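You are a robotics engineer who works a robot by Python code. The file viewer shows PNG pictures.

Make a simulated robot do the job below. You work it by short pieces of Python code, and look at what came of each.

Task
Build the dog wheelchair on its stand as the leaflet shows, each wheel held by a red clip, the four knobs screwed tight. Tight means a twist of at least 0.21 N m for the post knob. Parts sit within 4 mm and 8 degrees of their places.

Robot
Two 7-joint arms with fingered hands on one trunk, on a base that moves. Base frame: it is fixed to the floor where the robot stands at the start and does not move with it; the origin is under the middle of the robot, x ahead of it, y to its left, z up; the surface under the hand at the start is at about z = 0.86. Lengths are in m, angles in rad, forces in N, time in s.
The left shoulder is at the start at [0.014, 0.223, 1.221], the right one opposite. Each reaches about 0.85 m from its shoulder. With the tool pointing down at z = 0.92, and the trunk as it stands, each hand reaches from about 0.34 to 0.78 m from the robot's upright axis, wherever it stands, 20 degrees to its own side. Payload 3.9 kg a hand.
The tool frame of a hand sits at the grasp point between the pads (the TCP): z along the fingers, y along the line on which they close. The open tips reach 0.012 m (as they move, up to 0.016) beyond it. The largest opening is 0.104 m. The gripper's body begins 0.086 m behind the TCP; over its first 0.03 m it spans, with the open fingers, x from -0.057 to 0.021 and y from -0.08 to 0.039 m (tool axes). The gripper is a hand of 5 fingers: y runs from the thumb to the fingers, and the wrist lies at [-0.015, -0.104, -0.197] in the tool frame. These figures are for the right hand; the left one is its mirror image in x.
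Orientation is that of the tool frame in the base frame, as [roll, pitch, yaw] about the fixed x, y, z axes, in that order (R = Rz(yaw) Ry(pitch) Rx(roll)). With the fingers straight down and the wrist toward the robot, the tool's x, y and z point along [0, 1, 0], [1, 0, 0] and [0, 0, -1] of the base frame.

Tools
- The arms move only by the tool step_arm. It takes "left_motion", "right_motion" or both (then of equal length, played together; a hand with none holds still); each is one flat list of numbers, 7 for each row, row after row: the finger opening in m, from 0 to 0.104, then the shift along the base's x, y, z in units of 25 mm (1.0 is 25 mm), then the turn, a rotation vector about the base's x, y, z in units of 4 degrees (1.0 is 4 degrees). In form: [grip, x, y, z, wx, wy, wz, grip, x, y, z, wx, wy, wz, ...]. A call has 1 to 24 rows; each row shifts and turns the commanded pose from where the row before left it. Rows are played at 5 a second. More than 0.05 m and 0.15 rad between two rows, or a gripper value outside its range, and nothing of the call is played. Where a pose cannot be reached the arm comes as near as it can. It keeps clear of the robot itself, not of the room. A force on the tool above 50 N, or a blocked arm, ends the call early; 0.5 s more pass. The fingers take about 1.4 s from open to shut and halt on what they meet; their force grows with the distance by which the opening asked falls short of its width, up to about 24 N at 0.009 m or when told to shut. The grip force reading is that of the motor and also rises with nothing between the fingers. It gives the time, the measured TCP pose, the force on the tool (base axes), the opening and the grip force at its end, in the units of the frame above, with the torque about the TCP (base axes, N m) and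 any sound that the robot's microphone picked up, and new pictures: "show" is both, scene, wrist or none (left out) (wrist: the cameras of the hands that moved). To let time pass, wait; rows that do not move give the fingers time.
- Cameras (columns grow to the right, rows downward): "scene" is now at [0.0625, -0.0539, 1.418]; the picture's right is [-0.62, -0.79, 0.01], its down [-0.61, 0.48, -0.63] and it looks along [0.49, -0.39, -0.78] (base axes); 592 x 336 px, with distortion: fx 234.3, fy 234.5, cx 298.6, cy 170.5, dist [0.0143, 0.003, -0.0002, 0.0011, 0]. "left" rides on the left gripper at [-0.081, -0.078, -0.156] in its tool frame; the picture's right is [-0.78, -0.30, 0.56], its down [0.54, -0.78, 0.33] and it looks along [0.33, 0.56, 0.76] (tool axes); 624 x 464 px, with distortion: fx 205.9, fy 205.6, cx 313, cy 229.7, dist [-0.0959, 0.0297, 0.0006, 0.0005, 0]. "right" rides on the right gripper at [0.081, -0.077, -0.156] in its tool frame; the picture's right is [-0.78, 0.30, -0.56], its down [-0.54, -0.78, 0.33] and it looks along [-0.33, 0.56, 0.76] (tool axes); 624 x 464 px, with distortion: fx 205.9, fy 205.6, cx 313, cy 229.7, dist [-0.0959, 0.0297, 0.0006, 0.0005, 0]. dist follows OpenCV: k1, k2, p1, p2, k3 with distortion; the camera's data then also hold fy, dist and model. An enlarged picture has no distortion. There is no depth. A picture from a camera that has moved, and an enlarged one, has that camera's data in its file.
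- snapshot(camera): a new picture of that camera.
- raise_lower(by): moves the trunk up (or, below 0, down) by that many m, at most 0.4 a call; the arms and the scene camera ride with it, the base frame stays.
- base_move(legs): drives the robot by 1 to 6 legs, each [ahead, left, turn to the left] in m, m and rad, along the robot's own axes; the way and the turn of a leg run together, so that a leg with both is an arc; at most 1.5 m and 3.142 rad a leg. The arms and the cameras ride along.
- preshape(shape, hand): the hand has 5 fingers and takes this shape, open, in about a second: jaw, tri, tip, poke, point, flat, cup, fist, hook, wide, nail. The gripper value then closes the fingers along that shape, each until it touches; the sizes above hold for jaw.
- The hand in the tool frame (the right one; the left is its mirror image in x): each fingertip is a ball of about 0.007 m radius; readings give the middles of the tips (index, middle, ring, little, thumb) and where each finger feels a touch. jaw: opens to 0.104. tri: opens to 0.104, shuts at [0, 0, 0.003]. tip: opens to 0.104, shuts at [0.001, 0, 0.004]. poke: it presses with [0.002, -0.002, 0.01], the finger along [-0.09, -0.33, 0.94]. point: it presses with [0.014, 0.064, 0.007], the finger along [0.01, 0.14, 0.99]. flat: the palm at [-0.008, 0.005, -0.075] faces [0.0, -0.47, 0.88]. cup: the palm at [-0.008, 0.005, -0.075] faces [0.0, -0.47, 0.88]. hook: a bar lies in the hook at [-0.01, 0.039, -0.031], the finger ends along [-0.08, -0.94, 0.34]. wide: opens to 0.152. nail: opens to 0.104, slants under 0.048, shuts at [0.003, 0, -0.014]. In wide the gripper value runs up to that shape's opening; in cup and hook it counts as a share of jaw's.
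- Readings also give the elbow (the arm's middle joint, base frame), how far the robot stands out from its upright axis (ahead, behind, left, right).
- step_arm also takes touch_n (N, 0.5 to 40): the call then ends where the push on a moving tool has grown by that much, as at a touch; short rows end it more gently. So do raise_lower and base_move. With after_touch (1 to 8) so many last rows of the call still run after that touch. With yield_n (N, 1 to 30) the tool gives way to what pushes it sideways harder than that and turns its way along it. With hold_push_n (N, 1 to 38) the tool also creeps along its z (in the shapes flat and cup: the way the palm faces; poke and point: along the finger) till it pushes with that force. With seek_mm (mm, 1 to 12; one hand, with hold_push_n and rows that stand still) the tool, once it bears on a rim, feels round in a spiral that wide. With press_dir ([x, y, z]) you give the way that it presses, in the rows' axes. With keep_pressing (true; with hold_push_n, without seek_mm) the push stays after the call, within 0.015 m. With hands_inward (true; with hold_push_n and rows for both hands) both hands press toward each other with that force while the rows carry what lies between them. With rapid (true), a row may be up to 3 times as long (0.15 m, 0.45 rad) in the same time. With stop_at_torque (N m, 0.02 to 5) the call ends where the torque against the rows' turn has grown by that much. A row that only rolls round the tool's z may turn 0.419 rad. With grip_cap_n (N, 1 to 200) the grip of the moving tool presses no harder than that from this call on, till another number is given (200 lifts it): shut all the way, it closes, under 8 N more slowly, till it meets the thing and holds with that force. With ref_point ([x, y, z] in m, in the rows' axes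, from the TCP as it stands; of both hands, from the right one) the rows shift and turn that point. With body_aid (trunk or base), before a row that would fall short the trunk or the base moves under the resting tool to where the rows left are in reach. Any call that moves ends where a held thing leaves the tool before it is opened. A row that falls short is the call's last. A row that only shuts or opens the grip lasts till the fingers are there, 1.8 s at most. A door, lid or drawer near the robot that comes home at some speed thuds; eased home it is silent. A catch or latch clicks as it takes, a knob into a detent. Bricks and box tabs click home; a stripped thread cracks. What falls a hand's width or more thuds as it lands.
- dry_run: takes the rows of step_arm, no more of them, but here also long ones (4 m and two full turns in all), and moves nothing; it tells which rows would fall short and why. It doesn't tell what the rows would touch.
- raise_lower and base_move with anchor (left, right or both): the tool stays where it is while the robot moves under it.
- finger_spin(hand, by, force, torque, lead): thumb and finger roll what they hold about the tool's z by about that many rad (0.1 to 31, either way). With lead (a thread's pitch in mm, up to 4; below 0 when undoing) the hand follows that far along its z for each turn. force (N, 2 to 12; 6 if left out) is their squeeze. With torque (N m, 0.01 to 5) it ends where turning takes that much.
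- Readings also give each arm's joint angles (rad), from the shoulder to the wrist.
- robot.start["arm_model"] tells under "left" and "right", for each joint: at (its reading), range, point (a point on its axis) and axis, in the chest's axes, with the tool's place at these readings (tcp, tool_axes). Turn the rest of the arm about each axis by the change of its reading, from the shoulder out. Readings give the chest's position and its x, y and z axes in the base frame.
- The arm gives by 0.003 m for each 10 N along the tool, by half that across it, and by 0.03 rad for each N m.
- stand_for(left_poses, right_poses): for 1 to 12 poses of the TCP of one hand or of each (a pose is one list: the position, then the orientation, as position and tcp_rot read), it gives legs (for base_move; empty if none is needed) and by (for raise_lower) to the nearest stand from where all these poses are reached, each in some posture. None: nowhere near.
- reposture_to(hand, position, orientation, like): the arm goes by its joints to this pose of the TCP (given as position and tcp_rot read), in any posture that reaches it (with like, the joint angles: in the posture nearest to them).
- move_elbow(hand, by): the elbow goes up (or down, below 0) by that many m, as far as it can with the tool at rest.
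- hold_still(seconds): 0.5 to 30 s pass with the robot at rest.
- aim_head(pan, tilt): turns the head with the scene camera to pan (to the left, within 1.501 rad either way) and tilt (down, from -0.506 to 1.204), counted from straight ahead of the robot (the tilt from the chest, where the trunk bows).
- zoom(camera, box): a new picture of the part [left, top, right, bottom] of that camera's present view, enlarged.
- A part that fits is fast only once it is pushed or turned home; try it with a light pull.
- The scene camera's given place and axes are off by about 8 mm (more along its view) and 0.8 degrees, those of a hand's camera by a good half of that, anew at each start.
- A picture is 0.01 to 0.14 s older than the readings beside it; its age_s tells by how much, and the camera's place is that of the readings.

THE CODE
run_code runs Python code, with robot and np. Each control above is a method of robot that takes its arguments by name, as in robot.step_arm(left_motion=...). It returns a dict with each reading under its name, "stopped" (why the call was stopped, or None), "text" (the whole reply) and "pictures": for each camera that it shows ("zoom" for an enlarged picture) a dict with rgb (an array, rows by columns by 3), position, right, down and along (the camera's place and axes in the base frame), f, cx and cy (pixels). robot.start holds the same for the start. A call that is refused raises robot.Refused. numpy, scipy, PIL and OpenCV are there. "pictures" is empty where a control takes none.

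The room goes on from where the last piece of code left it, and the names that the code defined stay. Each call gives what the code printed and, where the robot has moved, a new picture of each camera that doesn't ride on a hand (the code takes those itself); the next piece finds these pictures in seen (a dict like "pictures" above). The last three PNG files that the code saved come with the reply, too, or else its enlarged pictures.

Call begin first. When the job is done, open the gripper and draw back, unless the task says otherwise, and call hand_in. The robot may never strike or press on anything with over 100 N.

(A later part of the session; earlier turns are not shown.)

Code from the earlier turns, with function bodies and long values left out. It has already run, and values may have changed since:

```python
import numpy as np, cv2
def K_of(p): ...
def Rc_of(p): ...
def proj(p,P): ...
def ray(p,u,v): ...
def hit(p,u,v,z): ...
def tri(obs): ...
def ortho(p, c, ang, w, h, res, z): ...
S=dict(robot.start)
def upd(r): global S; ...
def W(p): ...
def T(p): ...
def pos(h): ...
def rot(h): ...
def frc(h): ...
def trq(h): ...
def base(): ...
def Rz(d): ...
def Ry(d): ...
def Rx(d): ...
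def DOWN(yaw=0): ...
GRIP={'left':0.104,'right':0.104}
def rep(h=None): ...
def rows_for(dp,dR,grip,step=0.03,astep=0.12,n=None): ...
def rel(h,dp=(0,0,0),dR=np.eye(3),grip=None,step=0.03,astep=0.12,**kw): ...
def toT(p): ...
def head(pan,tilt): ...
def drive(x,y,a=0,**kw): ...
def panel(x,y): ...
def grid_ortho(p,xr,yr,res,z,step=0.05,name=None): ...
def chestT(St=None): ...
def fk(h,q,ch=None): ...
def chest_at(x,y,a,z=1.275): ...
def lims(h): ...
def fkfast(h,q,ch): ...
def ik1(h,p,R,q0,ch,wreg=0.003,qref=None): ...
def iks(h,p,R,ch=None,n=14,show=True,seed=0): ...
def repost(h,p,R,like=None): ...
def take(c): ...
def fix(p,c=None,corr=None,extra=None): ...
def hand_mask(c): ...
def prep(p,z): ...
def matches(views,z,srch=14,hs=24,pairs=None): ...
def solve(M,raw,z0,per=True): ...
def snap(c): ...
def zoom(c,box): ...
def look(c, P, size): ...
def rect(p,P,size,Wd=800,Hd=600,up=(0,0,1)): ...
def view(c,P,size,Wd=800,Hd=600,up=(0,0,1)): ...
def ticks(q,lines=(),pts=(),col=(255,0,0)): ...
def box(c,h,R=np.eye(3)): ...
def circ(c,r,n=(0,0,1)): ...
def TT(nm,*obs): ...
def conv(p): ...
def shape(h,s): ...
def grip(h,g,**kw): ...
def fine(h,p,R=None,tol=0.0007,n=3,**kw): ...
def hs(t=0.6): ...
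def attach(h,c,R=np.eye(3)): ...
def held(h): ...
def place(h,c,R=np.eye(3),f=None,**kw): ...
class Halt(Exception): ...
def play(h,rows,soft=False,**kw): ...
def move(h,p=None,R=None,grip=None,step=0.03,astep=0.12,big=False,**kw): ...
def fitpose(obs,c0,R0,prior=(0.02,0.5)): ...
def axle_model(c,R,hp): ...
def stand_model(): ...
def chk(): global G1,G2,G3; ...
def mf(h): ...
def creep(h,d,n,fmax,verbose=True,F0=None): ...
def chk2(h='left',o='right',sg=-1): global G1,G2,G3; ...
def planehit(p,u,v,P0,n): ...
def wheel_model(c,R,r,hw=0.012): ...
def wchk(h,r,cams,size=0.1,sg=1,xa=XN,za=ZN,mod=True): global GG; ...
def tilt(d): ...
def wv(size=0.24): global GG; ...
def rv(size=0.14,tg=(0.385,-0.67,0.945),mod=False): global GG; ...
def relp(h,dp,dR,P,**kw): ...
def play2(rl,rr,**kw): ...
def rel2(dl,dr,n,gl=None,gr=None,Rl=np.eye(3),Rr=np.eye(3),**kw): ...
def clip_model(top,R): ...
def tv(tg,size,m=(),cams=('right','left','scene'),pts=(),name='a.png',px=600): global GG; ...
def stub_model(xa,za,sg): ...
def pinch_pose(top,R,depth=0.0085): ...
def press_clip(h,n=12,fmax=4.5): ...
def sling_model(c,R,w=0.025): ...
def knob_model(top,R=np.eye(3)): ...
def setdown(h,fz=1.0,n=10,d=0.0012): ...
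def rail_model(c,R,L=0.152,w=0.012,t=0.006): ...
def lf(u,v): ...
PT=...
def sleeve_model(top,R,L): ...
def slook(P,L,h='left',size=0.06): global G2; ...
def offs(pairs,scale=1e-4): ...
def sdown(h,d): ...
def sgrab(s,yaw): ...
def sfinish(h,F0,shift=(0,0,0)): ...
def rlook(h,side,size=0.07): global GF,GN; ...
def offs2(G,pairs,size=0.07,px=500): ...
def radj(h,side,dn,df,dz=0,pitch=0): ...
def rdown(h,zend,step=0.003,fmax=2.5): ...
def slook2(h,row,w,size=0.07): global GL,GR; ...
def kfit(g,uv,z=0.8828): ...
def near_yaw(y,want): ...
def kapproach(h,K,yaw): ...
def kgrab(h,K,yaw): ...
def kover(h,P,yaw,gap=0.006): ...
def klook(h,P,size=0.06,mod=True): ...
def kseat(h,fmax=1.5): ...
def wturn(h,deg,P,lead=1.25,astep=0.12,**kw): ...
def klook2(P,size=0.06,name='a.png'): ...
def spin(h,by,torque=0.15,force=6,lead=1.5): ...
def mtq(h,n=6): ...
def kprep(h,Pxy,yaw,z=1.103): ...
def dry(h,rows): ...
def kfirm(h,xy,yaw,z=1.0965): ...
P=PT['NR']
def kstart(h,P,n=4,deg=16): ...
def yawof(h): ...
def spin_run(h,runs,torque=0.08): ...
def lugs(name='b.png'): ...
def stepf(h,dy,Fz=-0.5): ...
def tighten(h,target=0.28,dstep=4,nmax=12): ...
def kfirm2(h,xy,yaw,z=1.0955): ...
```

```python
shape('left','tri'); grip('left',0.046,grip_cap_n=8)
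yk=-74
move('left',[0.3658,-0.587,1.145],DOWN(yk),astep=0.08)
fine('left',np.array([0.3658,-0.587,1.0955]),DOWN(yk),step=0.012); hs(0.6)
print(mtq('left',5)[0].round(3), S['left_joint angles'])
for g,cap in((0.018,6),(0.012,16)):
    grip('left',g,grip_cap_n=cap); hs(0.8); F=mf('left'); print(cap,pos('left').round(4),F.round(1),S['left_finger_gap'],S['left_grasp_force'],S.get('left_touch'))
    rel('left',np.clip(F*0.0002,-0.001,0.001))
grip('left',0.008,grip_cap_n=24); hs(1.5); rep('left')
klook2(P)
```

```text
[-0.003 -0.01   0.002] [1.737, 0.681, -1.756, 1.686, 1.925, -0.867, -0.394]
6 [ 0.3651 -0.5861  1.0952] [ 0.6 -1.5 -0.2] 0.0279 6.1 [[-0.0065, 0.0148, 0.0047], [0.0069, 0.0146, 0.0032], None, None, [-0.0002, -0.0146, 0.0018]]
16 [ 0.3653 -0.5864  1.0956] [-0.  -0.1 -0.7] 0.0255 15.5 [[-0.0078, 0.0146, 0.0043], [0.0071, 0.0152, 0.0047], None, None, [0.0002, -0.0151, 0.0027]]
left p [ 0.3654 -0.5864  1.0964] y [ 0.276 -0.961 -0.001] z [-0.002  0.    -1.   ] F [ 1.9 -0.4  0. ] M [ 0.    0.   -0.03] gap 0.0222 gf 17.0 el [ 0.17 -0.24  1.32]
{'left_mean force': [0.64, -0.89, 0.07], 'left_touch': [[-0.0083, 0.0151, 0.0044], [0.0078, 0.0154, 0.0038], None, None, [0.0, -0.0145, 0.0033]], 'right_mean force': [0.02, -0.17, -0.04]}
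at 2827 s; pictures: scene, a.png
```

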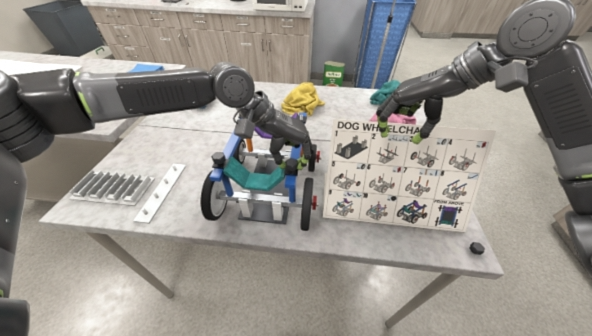

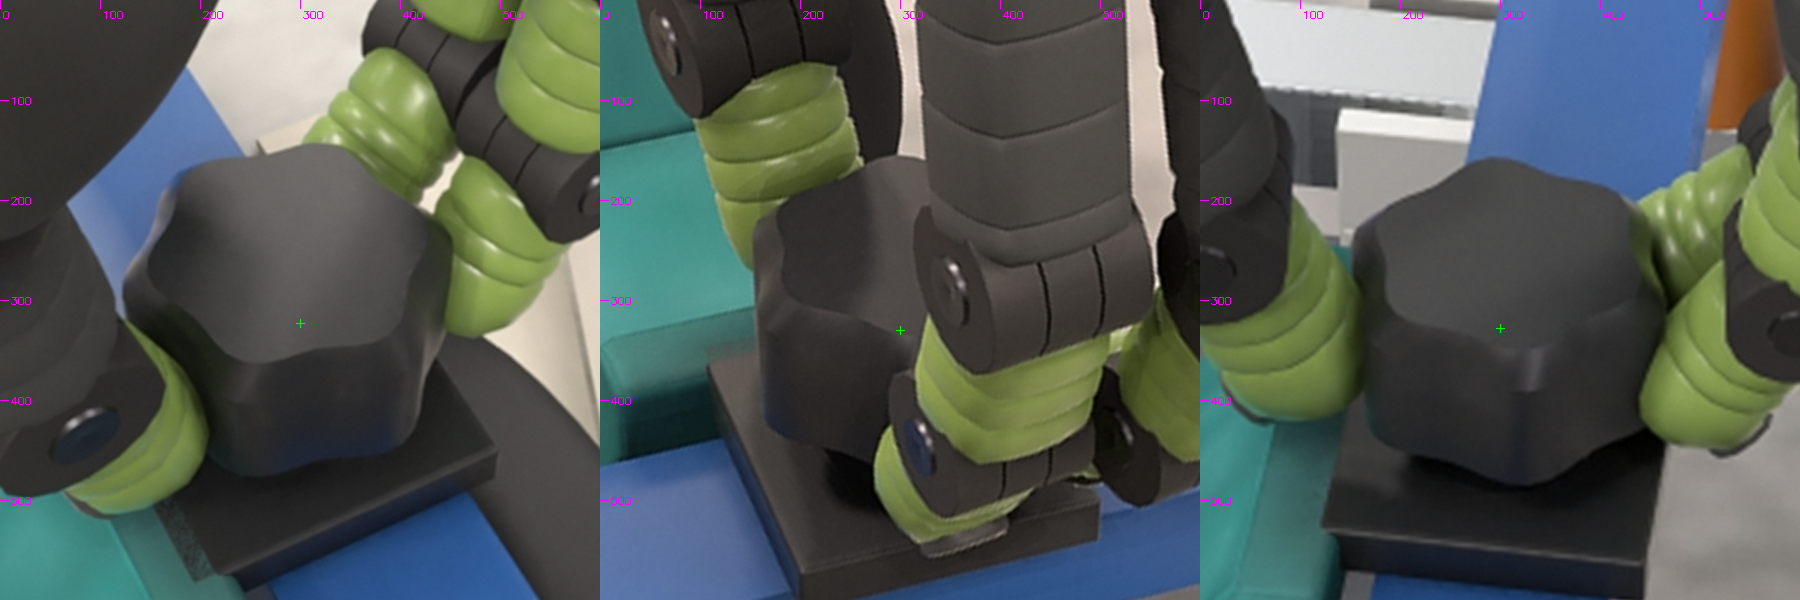

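```python
def tighten3(h,target=0.28,dstep=3,nmax=8,ns=3):
    peak=0
    for i in range(nmax):
        F=mf(h); ya=rot(h)[:,1]
        dp=np.clip(F@ya*0.00015,-0.0005,0.0005)*ya; dp[2]=-1.5e-3*dstep/360+np.clip(F[2]*0.0001,-0.0003,0.0003)
        r=play(h,rows_for(dp,Rz(-dstep),GRIP[h],n=1)+[[GRIP[h],0,0,0,0,0,0]]*2)
        heard=r.get('heard',''); M1=trq(h)[2]
        M,sd,F=mtq(h,ns); Mz=(M[2]*ns+M1)/(ns+1)
        print('yaw',round(yawof(h),1),'Mz',round(Mz,3),'F',F.round(1),'gap',S[h+'_finger_gap'],'gf',S[h+'_grasp_force'],heard,pos(h).round(4),np.round([t[:2] for t in S.get(h+'_touch',[]) if t],3).tolist())
        peak=max(peak,Mz)
        if Mz>target or heard: break
        if Mz<peak-0.07 or abs(F[1])>3.3 or abs(F[0])>7:
            print('slip guard -> open'); grip(h,0.046); break
tighten3('left',0.28,3,8)
klook2(P)
```

```text
yaw -77.0 Mz 0.028 F [ 2.8 -0.  -0.9] gap 0.0211 gf 24.0  [ 0.3658 -0.5858  1.0965] [[-0.008, 0.015], [0.007, 0.015], [-0.002, -0.015]]
yaw -80.1 Mz 0.01 F [ 2.2  0.1 -1.4] gap 0.0221 gf 23.9  [ 0.3658 -0.5863  1.0962] [[-0.007, 0.016], [0.008, 0.013], [-0.002, -0.015]]
yaw -82.6 Mz 0.09 F [2.7 0.6 0. ] gap 0.0221 gf 24.1  [ 0.3657 -0.5866  1.096 ] [[-0.006, 0.015], [0.007, 0.014], [-0.001, -0.015]]
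yaw -85.6 Mz 0.14 F [2.  1.2 0.2] gap 0.0219 gf 24.0  [ 0.3637 -0.5869  1.0962] [[-0.006, 0.015], [0.007, 0.014], [-0.002, -0.014]]
yaw -88.5 Mz 0.212 F [2.9 0.4 0. ] gap 0.0216 gf 23.9  [ 0.3644 -0.5869  1.0963] [[-0.006, 0.015], [0.007, 0.014], [-0.0, -0.015]]
yaw -91.4 Mz 0.275 F [ 3.5 -1.  -0.2] gap 0.0216 gf 23.9  [ 0.3658 -0.5865  1.0957] [[-0.006, 0.016], [0.006, 0.013], [0.0, -0.015]]
yaw -94.4 Mz 0.258 F [ 3.3  0.5 -0. ] gap 0.0209 gf 24.1  [ 0.3655 -0.586   1.0964] [[-0.008, 0.015], [0.008, 0.014], [0.0, -0.014]]
yaw -97.4 Mz 0.315 F [ 2.8 -0.5 -0. ] gap 0.0209 gf 24.1  [ 0.3657 -0.5858  1.0964] [[-0.008, 0.015], [0.008, 0.015], [0.0, -0.014]]
at 2845 s; pictures: scene, a.png
```

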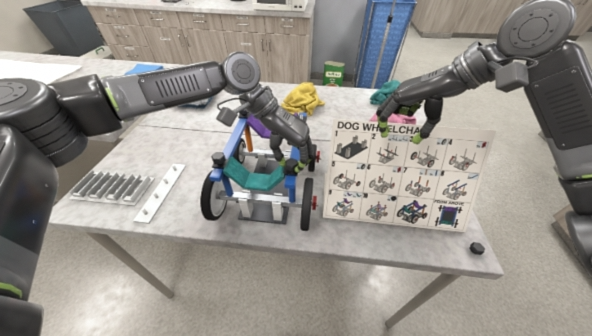

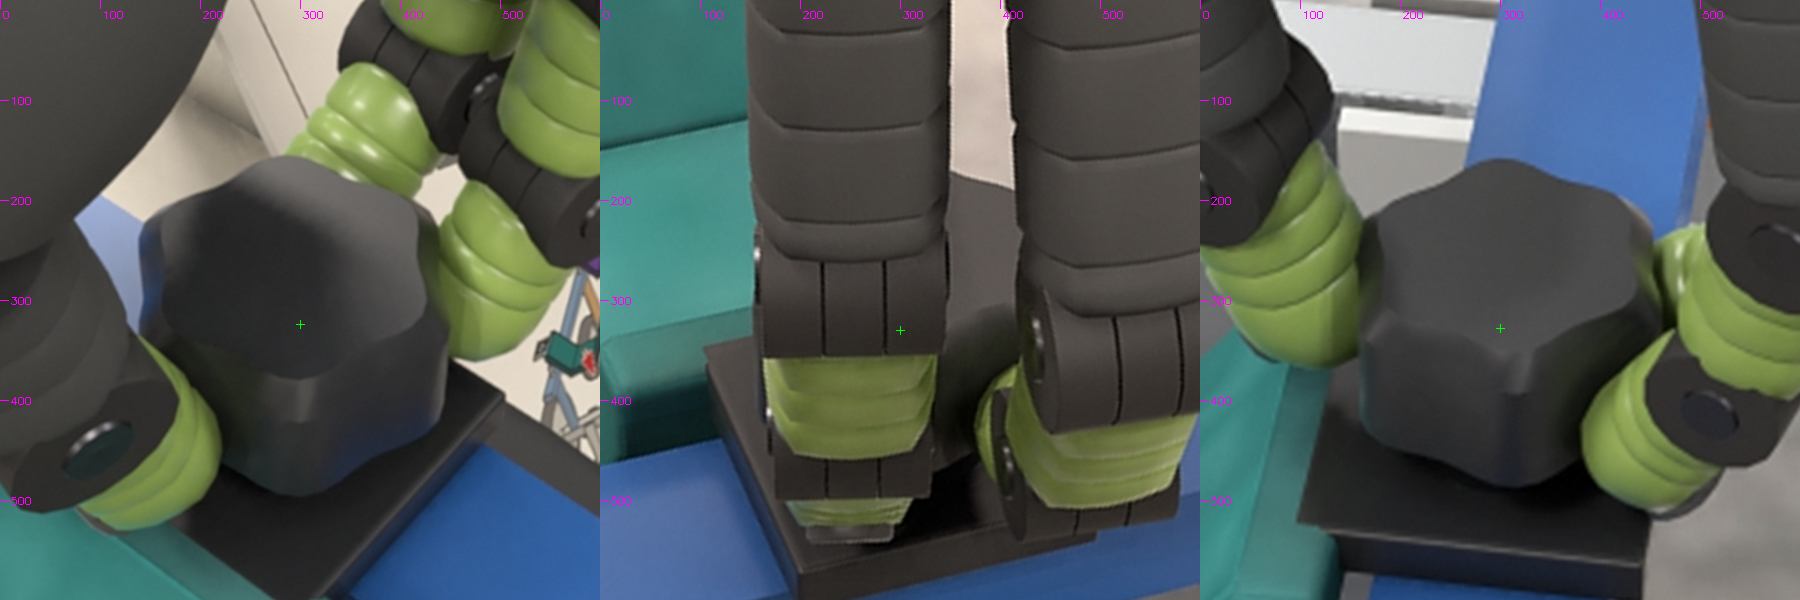

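```python
print(mtq('left',8))
tighten3('left',0.33,3,2)
if GRIP['left']<0.04: print(mtq('left',8))
klook2(P)
```

```text
(array([-0.04958972, -0.01387164,  0.285     ]), array([0.03220943, 0.01727686, 0.03201562]), array([ 2.36228237, -0.98489458, -0.025     ]))
yaw -100.4 Mz 0.318 F [2.6 0.5 0.4] gap 0.0214 gf 23.8  [ 0.3651 -0.586   1.0963] [[-0.006, 0.016], [0.007, 0.014], [0.001, -0.016]]
yaw -103.3 Mz 0.332 F [2.7 0.7 0.8] gap 0.0214 gf 23.8  [ 0.3651 -0.586   1.0963] [[-0.006, 0.015], [0.007, 0.014], [0.001, -0.015]]
(array([-0.02461481, -0.02295482,  0.3125    ]), array([0.01282001, 0.0107394 , 0.0399218 ]), array([2.79448231, 0.31700731, 0.62625   ]))
at 2858 s; pictures: scene, a.png
```

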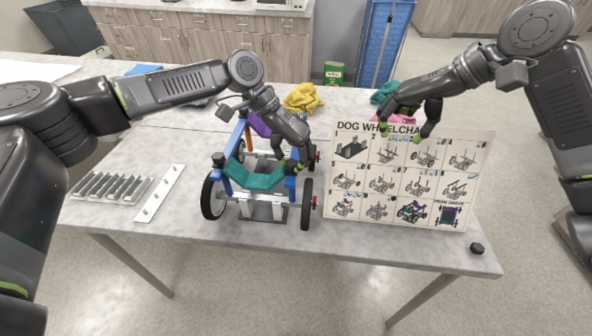

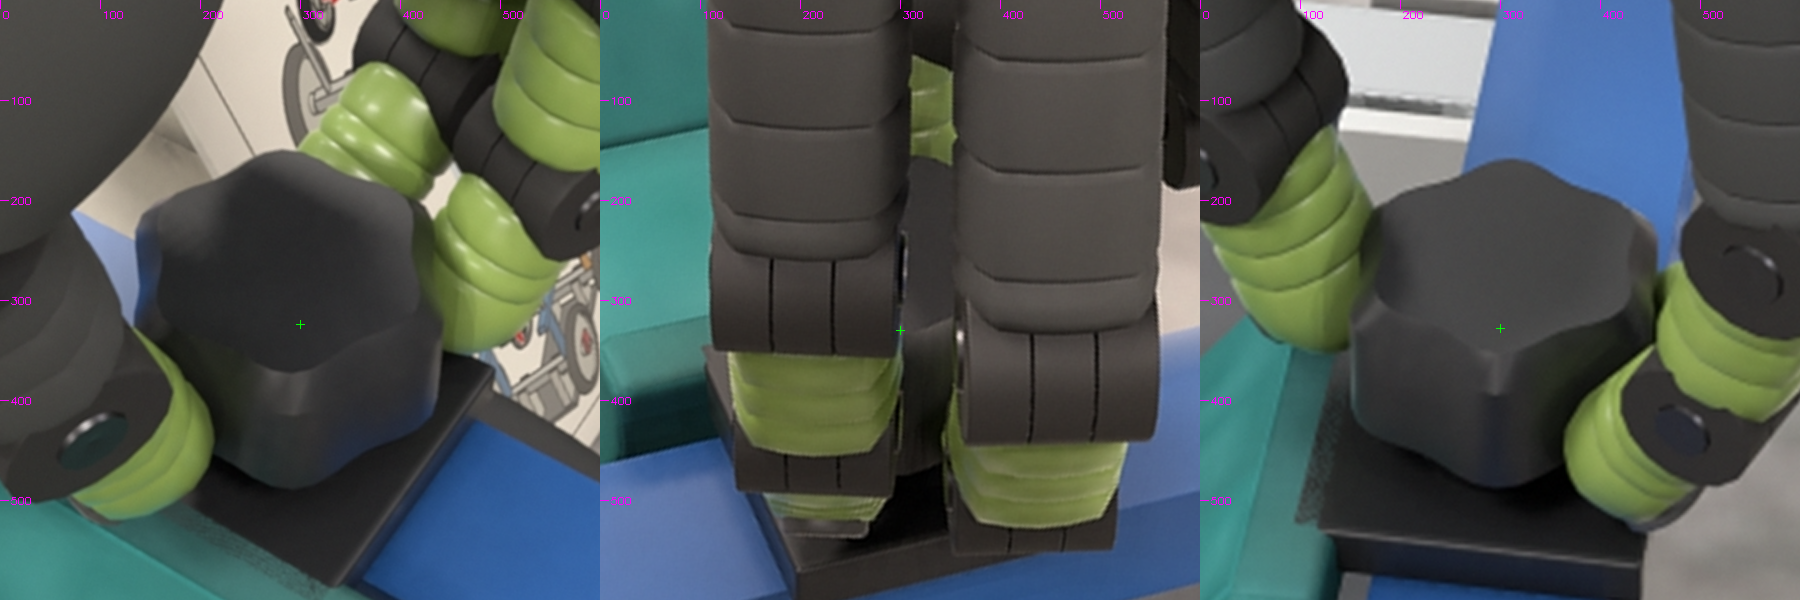

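```python
grip('left',0.046); hs(0.5); print(mtq('left',5))
rel('left',[0,0,0.06],step=0.02); move('left',[0.40,-0.50,1.20],DOWN(-72),step=0.025,astep=0.08); hs(0.5)
lugs()
move('right',[0.36,-0.86,1.19],DOWN(20),step=0.025,astep=0.08)
drive(-0.115,-0.82)
K=np.array([0.327,-1.109,0.8828])
move('right',[0.327,-1.109,1.15],DOWN(0),step=0.025,astep=0.08)
head(-0.35,0.9); hs(0.6); rep(); print(S['right_joint angles'])
tv(K,0.08,knob_model(K,Rz(0)),cams=('right','left','scene'),pts=[K])
```

```text
(array([-0.00932324, -0.00361625,  0.002     ]), array([0.00828979, 0.01453545, 0.01720465]), array([-0.05906943,  0.06933111, -0.17      ]))
base [-0.111 -0.817 -0.004] None
left p [ 0.3988 -0.6686  1.2007] y [ 0.302 -0.953 -0.003] z [ 0.002  0.003 -1.   ] F [-0.4  0.1 -0.8] M [-0.03 -0.    0.03] gap 0.0464 gf 0.1 el [ 0.14 -0.39  1.35]
right p [ 0.3269 -1.1072  1.1544] y [1.    0.002 0.002] z [ 0.002  0.002 -1.   ] F [-0.6  0.3  0.4] M [ 0.02 -0.02 -0.02] gap 0.0458 gf 0.0 el [ 0.06 -1.32  1.2 ]
{'left_mean force': [0.11, 0.39, 0.04], 'right_mean force': [-0.07, 0.08, 0.25]}
[0.979, 1.037, -0.572, 2.136, 1.052, -1.682, 0.768]
at 2875 s; pictures: scene, b.png, a.png
```

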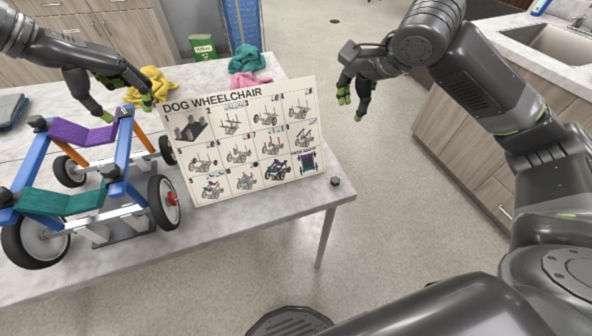

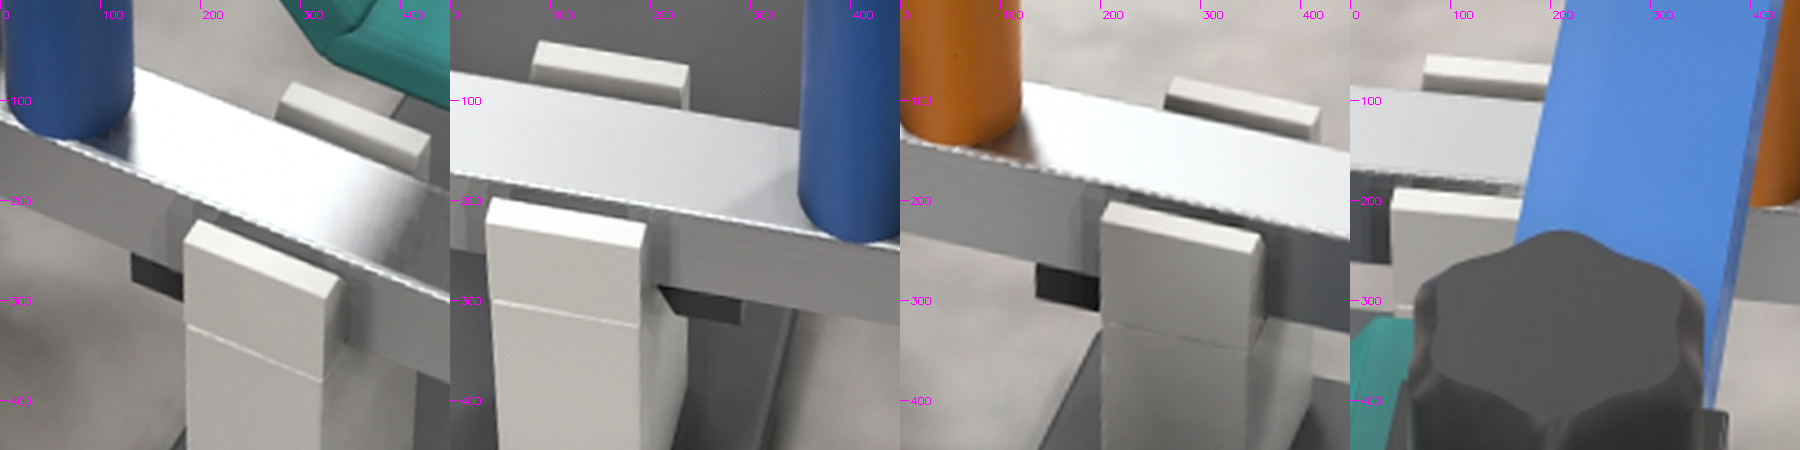

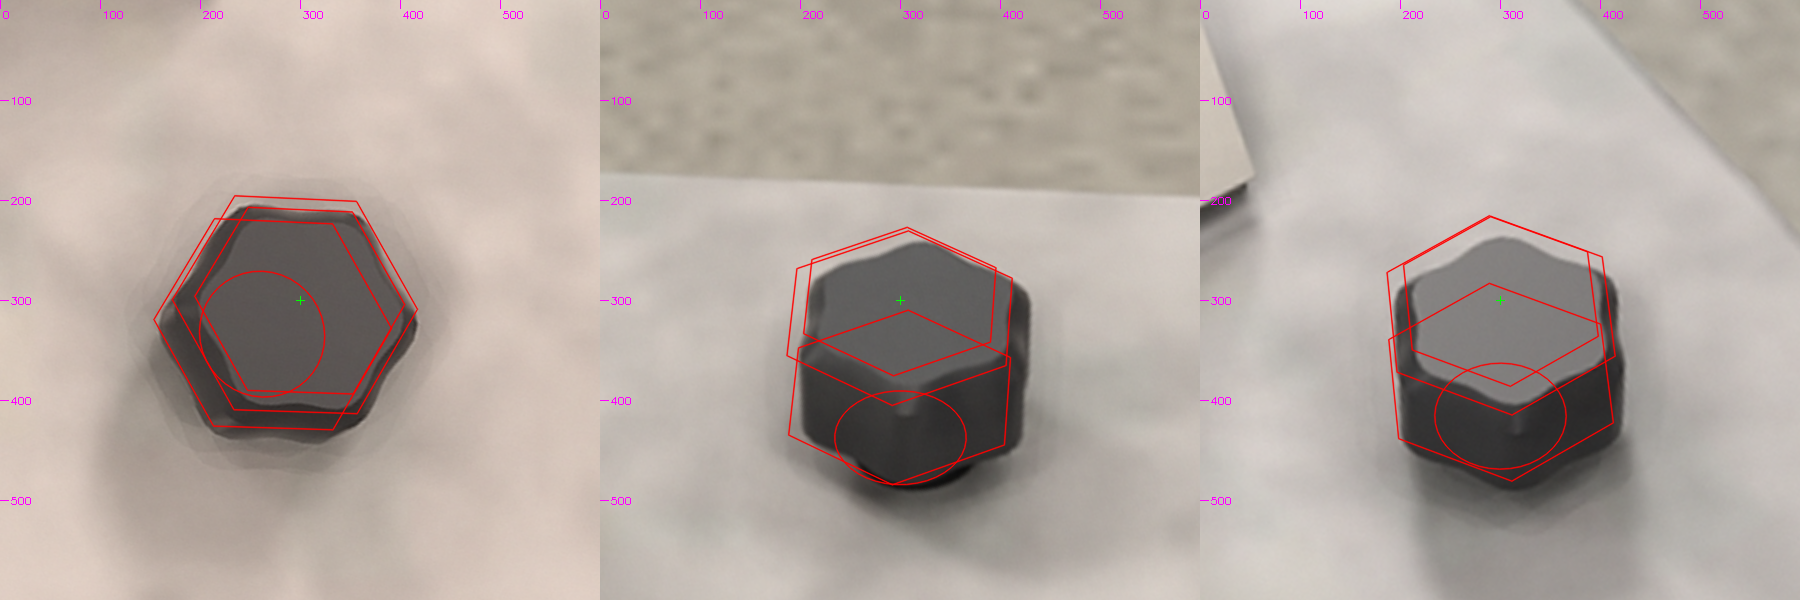

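```python
c,y=kfit(GG[0],[(247,221),(353,226),(404,322),(352,406),(243,402),(197,306)])
print(hit(GG[2],55,178,0.864))
K=(c+np.array([0.3243,-1.1085,0.8828]))/2; yk=near_yaw(y,0)
move('right',K+[0,0,0.12],DOWN(yk),step=0.025,astep=0.08)
move('right',K+[0,0,0.03],DOWN(yk),step=0.012,touch_n=3)
fine('right',K+[0,0,0.012],DOWN(yk),step=0.008); hs(0.6)
tips=[pos('right')+rot('right')@np.array(S['right_fingertips'][i]) for i in(0,1,4)]
tv(K,0.08,knob_model(K,Rz(yk)),cams=('right','left','scene'),pts=tips+[K]); rep('right')
```

```text
centre [ 0.3252 -1.109   0.8828] flat yaw -1.2 r [0.0142 0.0143 0.0143 0.0141 0.0144 0.0139]
[ 0.37606641 -1.10169623  0.864     ]
right p [ 0.3251 -1.1093  0.8952] y [ 1.    -0.021  0.003] z [ 0.003  0.002 -1.   ] F [0.1 0.6 0.3] M [ 0.02 -0.02  0.02] gap 0.0458 gf 0.1 el [-0.01 -1.31  1.12]
{'left_mean force': [0.05, 0.2, 0.17], 'right_mean force': [0.35, -0.09, 0.18]}
at 2883 s; pictures: scene, a.png
```

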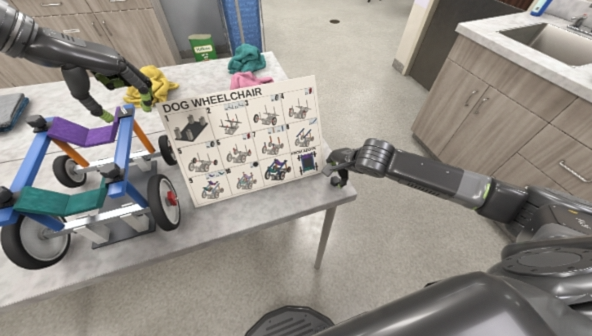

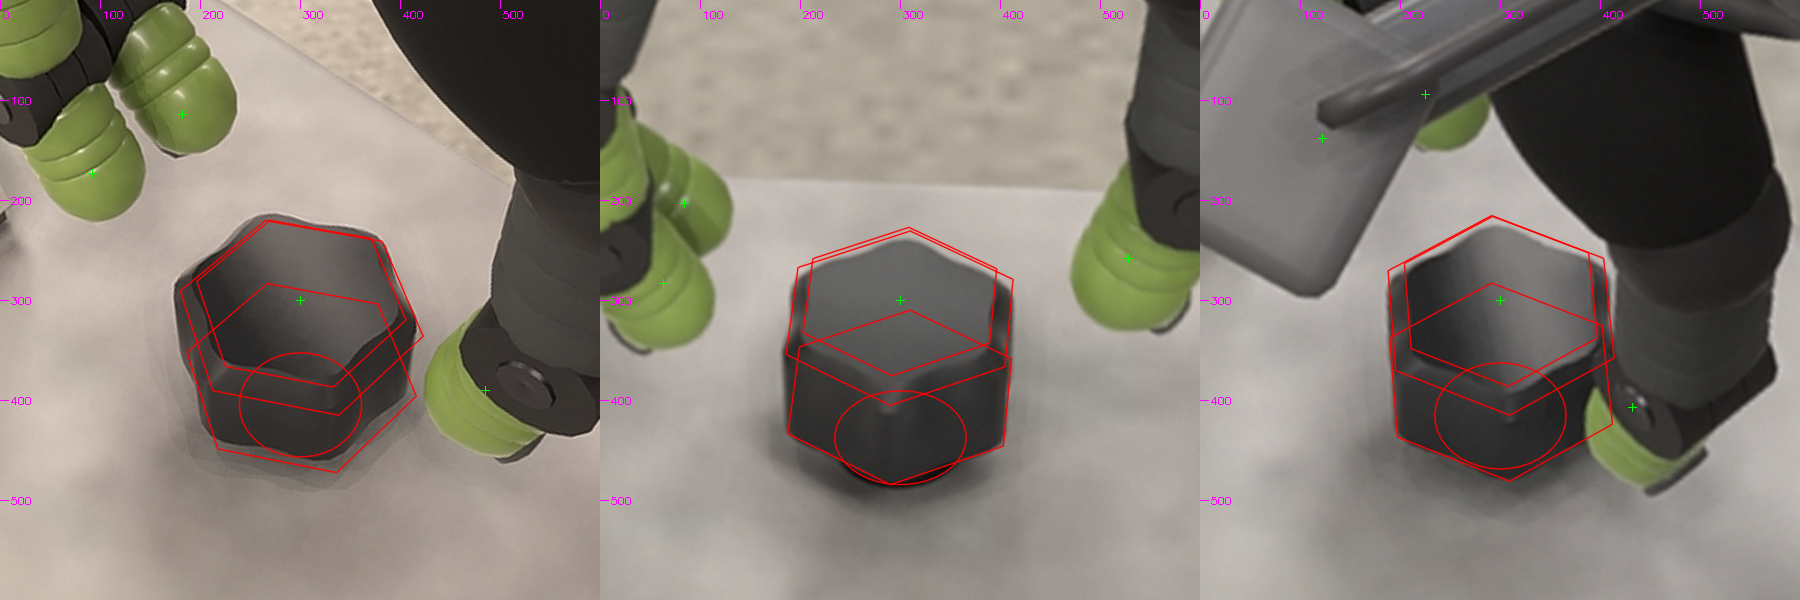

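```python
K=K+[0.0002,0.0003,0]
move('right',K+[0,0,-0.002],DOWN(yk),step=0.005,touch_n=2.5)
kgrab('right',K,yk)
c,R=held('right'); tv(c,0.08,knob_model(c,R),cams=('right','left','scene'),pts=[c],name='b.png')
assert 0.022<S['right_finger_gap']<0.029
move('right',[0.325,-1.10,1.19],DOWN(20),step=0.025,astep=0.08)
move('right',[0.36,-1.0,1.20],DOWN(55),step=0.025,astep=0.08)
head(0,0.65)
drive(-0.11,-0.53); drive(0.03,-0.53); hs(0.5); rep()
P=PT['FR']
for y in(75,10): iks('right',P+[0,0,0.01],DOWN(y)); print()
```

```text
[ 0.3253 -1.1092  0.8779] 0.0256 7.7 [[0.0084, 0.0148, 0.0033], [-0.0081, 0.0143, 0.0046], None, None, [0.0009, -0.0151, 0.0035]]
0.026 7.4 [[0.0083, 0.0159, 0.0035], [-0.0066, 0.0138, 0.0038], None, None, [0.0016, -0.015, 0.0026]]
base [-0.108 -0.531 -0.01 ] None
base [ 0.028 -0.529 -0.013] None
left p [ 0.5436 -0.3823  1.199 ] y [ 0.296 -0.955 -0.004] z [ 0.001  0.004 -1.   ] F [-0.3 -0.9  0.7] M [-0.02  0.02  0.  ] gap 0.0464 gf 0.0 el [ 0.29 -0.1   1.35]
right p [ 0.5041 -0.7121  1.2004] y [0.574 0.819 0.002] z [-0.001  0.002 -1.   ] F [-0.  -0.2  0.3] M [ 0.   -0.03 -0.03] gap 0.0254 gf 8.4 el [ 0.28 -0.97  1.21]
{'left_mean force': [-0.16, 0.3, 0.15], 'right_mean force': [0.03, 0.23, -0.09], 'right_touch': [[0.0082, 0.0145, 0.0041], [-0.0073, 0.014, 0.0041], None, None, [0.0013, -0.0153, 0.0027]]}
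m 0.57 [ 1.74  0.46 -1.8   1.24 -0.97  0.95  2.43] el [ 0.34 -0.88  1.32] wr [ 0.57 -0.69  1.3 ]
m 0.50 [ 1.2   0.31 -0.77  1.24  1.34 -1.51 -0.6 ] el [ 0.34 -0.84  1.17] wr [ 0.57 -0.69  1.3 ]
m 0.50 [ 1.2   0.31 -0.77  1.24  1.34 -1.51 -0.6 ] el [ 0.34 -0.84  1.17] wr [ 0.57 -0.69  1.3 ]
m 0.46 [ 1.17  0.28 -0.71  1.24  1.29 -1.55 -0.61] el [ 0.34 -0.83  1.17] wr [ 0.57 -0.69  1.3 ]
m 0.46 [ 1.17  0.28 -0.71  1.24 -1.85  1.55  2.53] el [ 0.34 -0.83  1.17] wr [ 0.57 -0.69  1.3 ]
m 0.45 [ 1.26  0.36 -0.91  1.24 -1.69  1.42  2.55] el [ 0.34 -0.86  1.19] wr [ 0.57 -0.69  1.3 ]
m 0.43 [ 1.15  0.26 -0.66  1.24 -1.9   1.58  2.52] el [ 0.34 -0.83  1.16] wr [ 0.57 -0.69  1.3 ]
m 0.26 [ 1.06  0.1  -0.38  1.24  0.99 -1.75 -0.7 ] el [ 0.34 -0.78  1.13] wr [ 0.57 -0.69  1.3 ]

m 0.81 [ 1.66  0.47 -1.63  1.62 -2.05  1.2  -2.07] el [ 0.34 -0.89  1.3 ] wr [ 0.49 -0.62  1.3 ]
m 0.71 [ 1.55  0.47 -1.47  1.62 -2.13  1.3  -2.13] el [ 0.34 -0.89  1.27] wr [ 0.49 -0.62  1.3 ]
m 0.61 [ 1.42  0.45 -1.29  1.62  0.92 -1.4   0.94] el [ 0.34 -0.88  1.24] wr [ 0.49 -0.62  1.3 ]
m 0.51 [ 1.96  0.4  -2.05  1.62  1.3  -0.91  1.2 ] el [ 0.33 -0.86  1.39] wr [ 0.49 -0.62  1.3 ]
m 0.49 [ 1.27  0.39 -1.09  1.62  0.8  -1.52  0.84] el [ 0.34 -0.86  1.2 ] wr [ 0.49 -0.62  1.3 ]
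m 0.40 [ 1.16  0.32 -0.91  1.62  0.67 -1.61  0.74] el [ 0.33 -0.84  1.16] wr [ 0.49 -0.62  1.3 ]
m 0.39 [ 1.15  0.32 -0.9   1.62 -2.47  1.61 -2.41] el [ 0.33 -0.84  1.16] wr [ 0.49 -0.62  1.3 ]
m 0.27 [ 0.99  0.16 -0.63  1.62  0.43 -1.74  0.52] el [ 0.32 -0.8   1.11] wr [ 0.49 -0.62  1.3 ]
at 2901 s; pictures: scene, b.png
```

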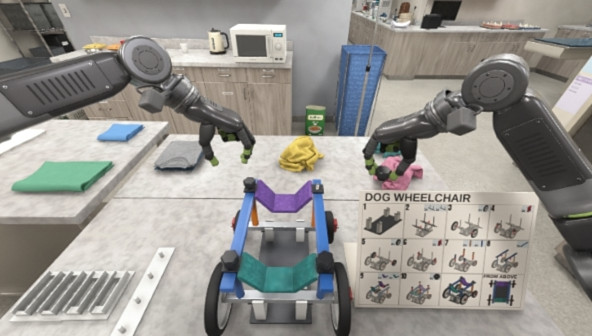

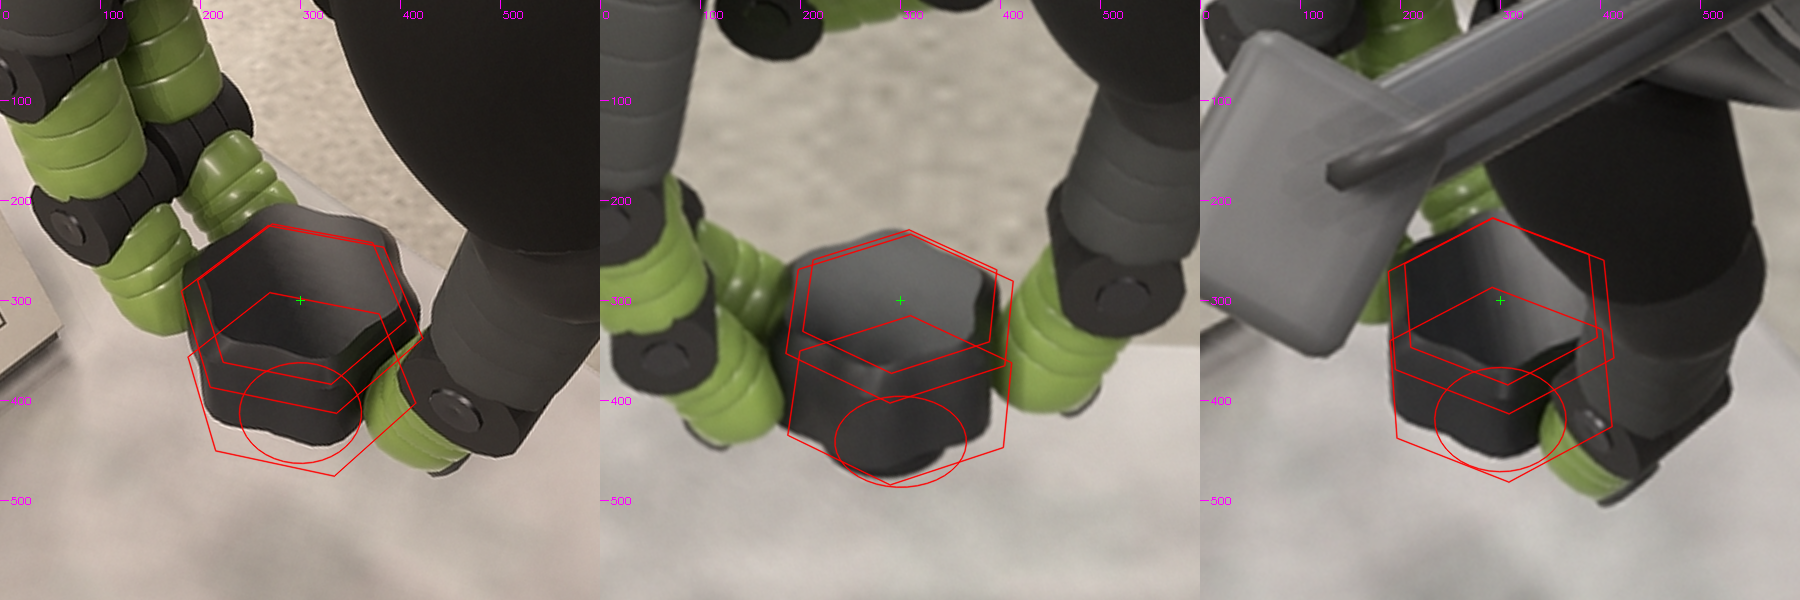

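```python
move('left',[0.60,-0.33,1.19],DOWN(-62),step=0.025,astep=0.08)
move('right',[P[0],P[1],1.19],DOWN(65),step=0.025,astep=0.08); print(S['right_joint angles'])
kover('right',P,65); klook('right',P); rep('right')
```

```text
[1.37, 0.326, -0.806, 1.297, 1.356, -1.553, -0.321]
[ 0.5858 -0.5877  1.1216] [array([-0.95, -0.32]), array([ 0.31, -0.95]), array([-0.12, -0.99])]
right p [ 0.5867 -0.5876  1.1167] y [0.419 0.908 0.01 ] z [ 0.009  0.007 -1.   ] F [-0.2  0.5 -1.1] M [-0.01  0.01 -0.04] gap 0.0254 gf 7.9 el [ 0.33 -0.86  1.18]
{'left_mean force': [0.34, 0.19, 0.18], 'right_mean force': [0.17, 0.09, -0.01], 'right_touch': [[0.008, 0.0153, 0.004], [-0.0067, 0.0134, 0.0042], None, None, [0.0007, -0.0149, 0.0039]]}
at 2910 s; pictures: scene, a.png
```

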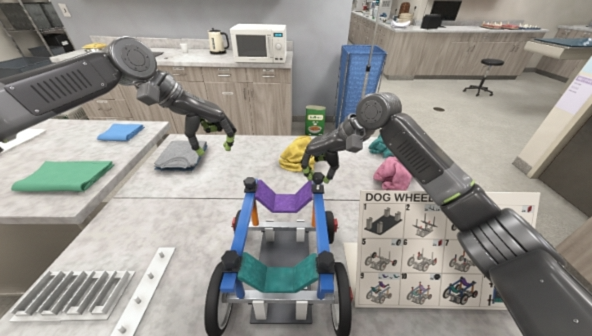

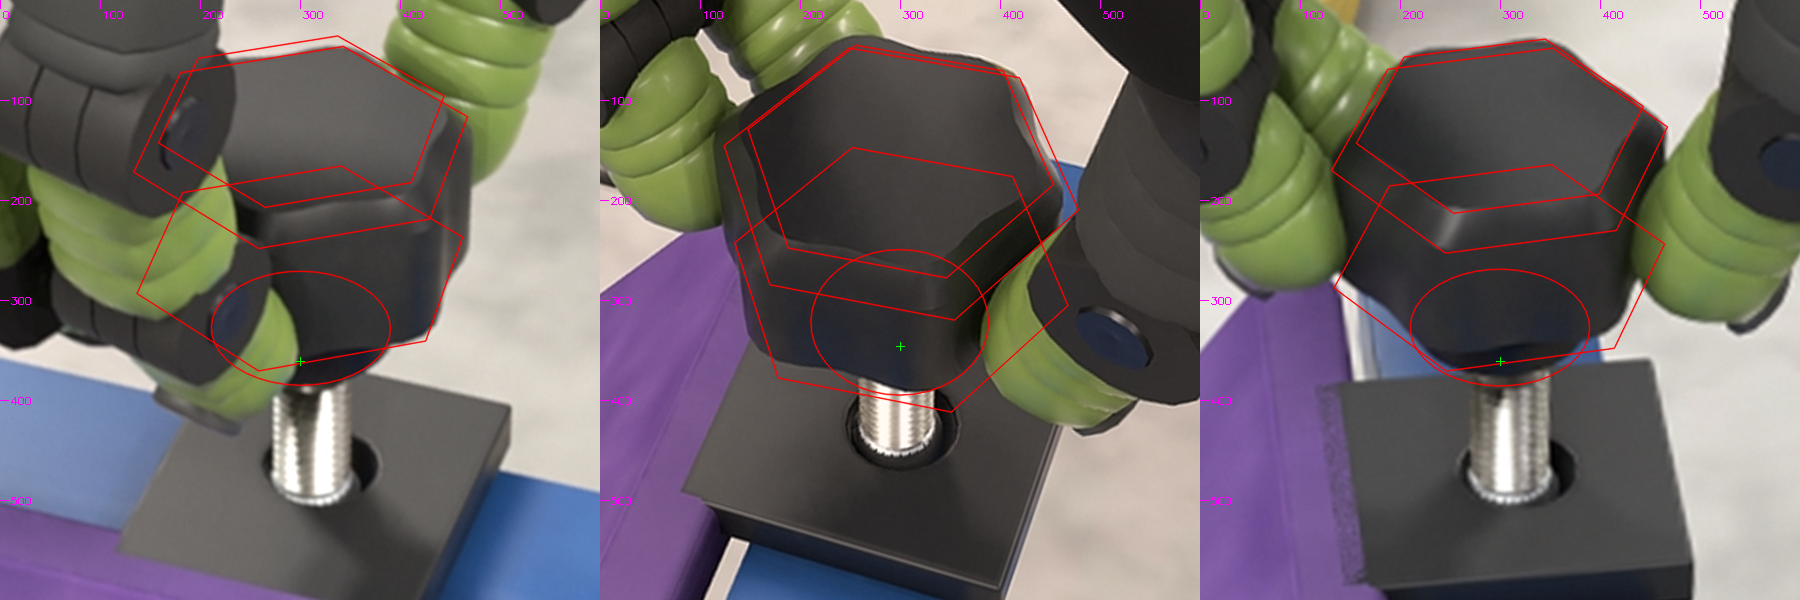

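```python
d=offs([(0,306,312),(1,290,297),(2,299,310)])
rel('right',d); F0=kseat('right'); klook('right',P,mod=False)
```

```text
shift [-0.4 -1. ] res [ 0.   0.1 -0.1]
[ 0.5856 -0.5888  1.1215] [0.1 0.3 0.4] [-0.02  0.02  0.02] 
[ 0.5852 -0.5882  1.1182] [-0.  -0.3 -0.3] [-0.01  0.02 -0.01] 
[ 0.586  -0.5892  1.1195] [-0.1  0.1  0.1] [-0.02  0.02  0.03] 
[ 0.5856 -0.5897  1.1164] [-0.  -0.1  0.1] [ 0.01 -0.03 -0.03] 
[ 0.5859 -0.5887  1.1161] [-0.3 -0.  -0.5] [ 0.03 -0.07  0.02] 
[ 0.5863 -0.5895  1.114 ] [-0.3 -0.1 -0.1] [ 0.02 -0.    0.01] 
[ 0.5852 -0.5882  1.1151] [0.  0.  0.2] [-0.01  0.05 -0.02] 
[ 0.5849 -0.5882  1.113 ] [-0.1  0.1  0.1] [ 0.   -0.01 -0.03] 
[ 0.5847 -0.5889  1.1115] [-0.  -0.1  0. ] [-0.03 -0.   -0.04] 
[ 0.5841 -0.5899  1.1093] [-0.5  0.1  0.1] [-0.03 -0.02  0.  ] 
[ 0.5846 -0.5889  1.1079] [-0.2 -0.2 -0. ] [-0.05 -0.02 -0.01] 
[ 0.5854 -0.5894  1.1054] [ 0.5  0.7 -0.8] [ 0.01  0.01 -0.02] 
[ 0.5851 -0.5893  1.1049] [1.1 0.6 1. ] [ 0.02 -0.    0.01] 
[ 0.5849 -0.5897  1.1066] [0.8 0.6 3.9] [-0.02  0.02 -0.01] 
[ 0.5849 -0.5897  1.1066] [array([-0.95, -0.32]), array([ 0.32, -0.95]), array([-0.12, -0.99])]
at 2924 s; pictures: scene, a.png
```

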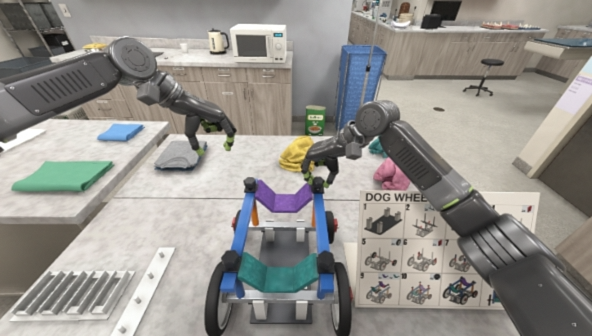

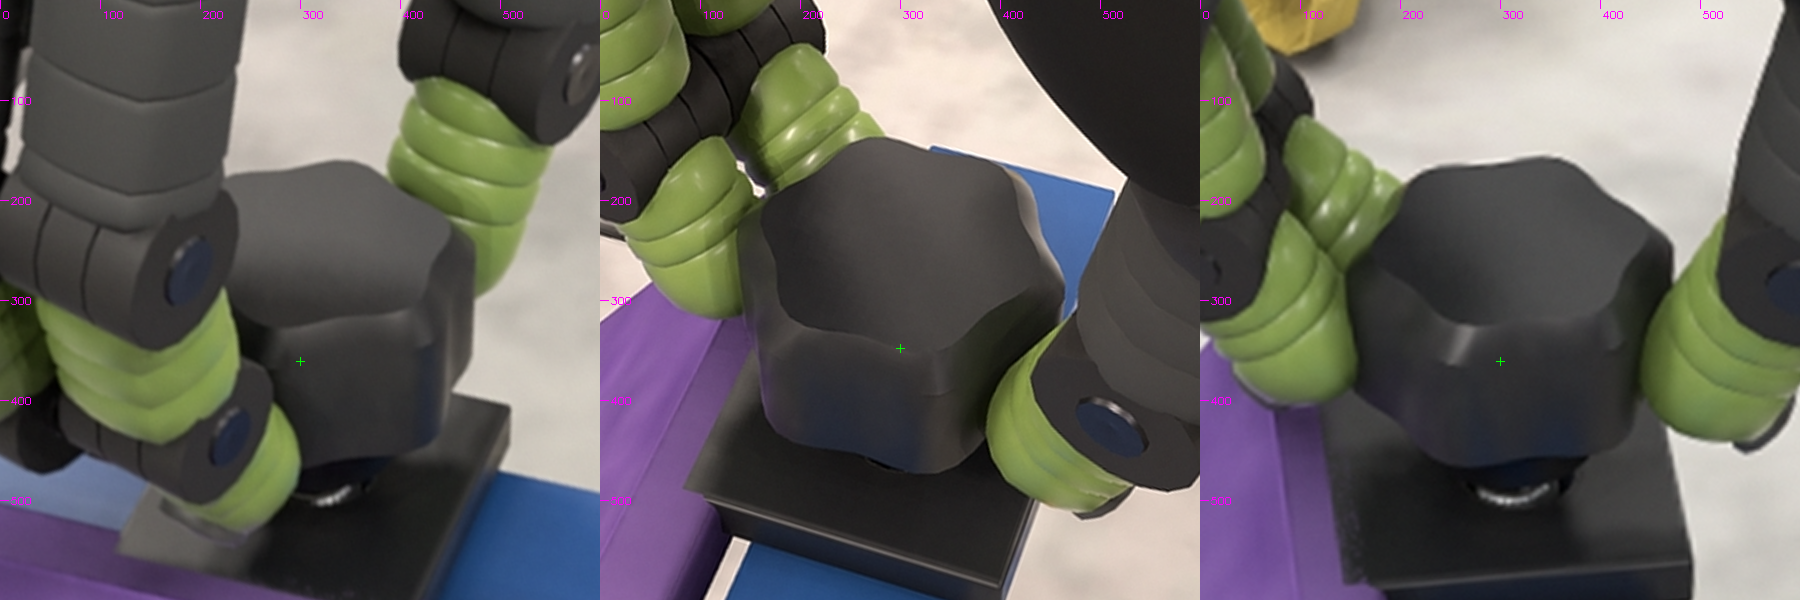

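```python
rel('right',[0,0,0.0003]); hs(0.5); kstart('right',P); klook2(P,name='b.png'); pc=pos('right').copy(); print(pc)
kprep('right',(0.5855,-0.5878),55); klook2(P)
```

```text
[ 0.5857 -0.5897  1.1017] yaw 49.1 F [-0.6 -0.1  3. ] M [0.02 0.01 0.02] None  gf 8.1
[ 0.5855 -0.5899  1.1016] yaw 33.1 F [-0.9 -0.2  2.6] M [-0.02 -0.03  0.02] None  gf 7.9
[ 0.5851 -0.5894  1.1013] yaw 17.2 F [-1.  -0.2  2.6] M [-0.01 -0.    0.  ] None  gf 7.7
[ 0.5845 -0.5886  1.1018] yaw 1.3 F [-1.  -0.9  1.8] M [ 0.02 -0.02  0.04] None  gf 7.7
[1.169, 0.304, -0.942, 1.63, 0.599, -1.679, 0.892]
[ 0.58445941 -0.58847057  1.1016    ]
right p [ 0.5844 -0.5874  1.1018] y [0.573 0.82  0.003] z [ 0.003  0.001 -1.   ] F [-0.8 -0.5  0.9] M [0.   0.02 0.01] gap 0.0436 gf 0.0 el [ 0.33 -0.86  1.17]
{'left_mean force': [0.03, 0.01, 0.1], 'right_mean force': [0.0, 0.25, 0.06]}
at 2944 s; pictures: scene, b.png, a.png
```

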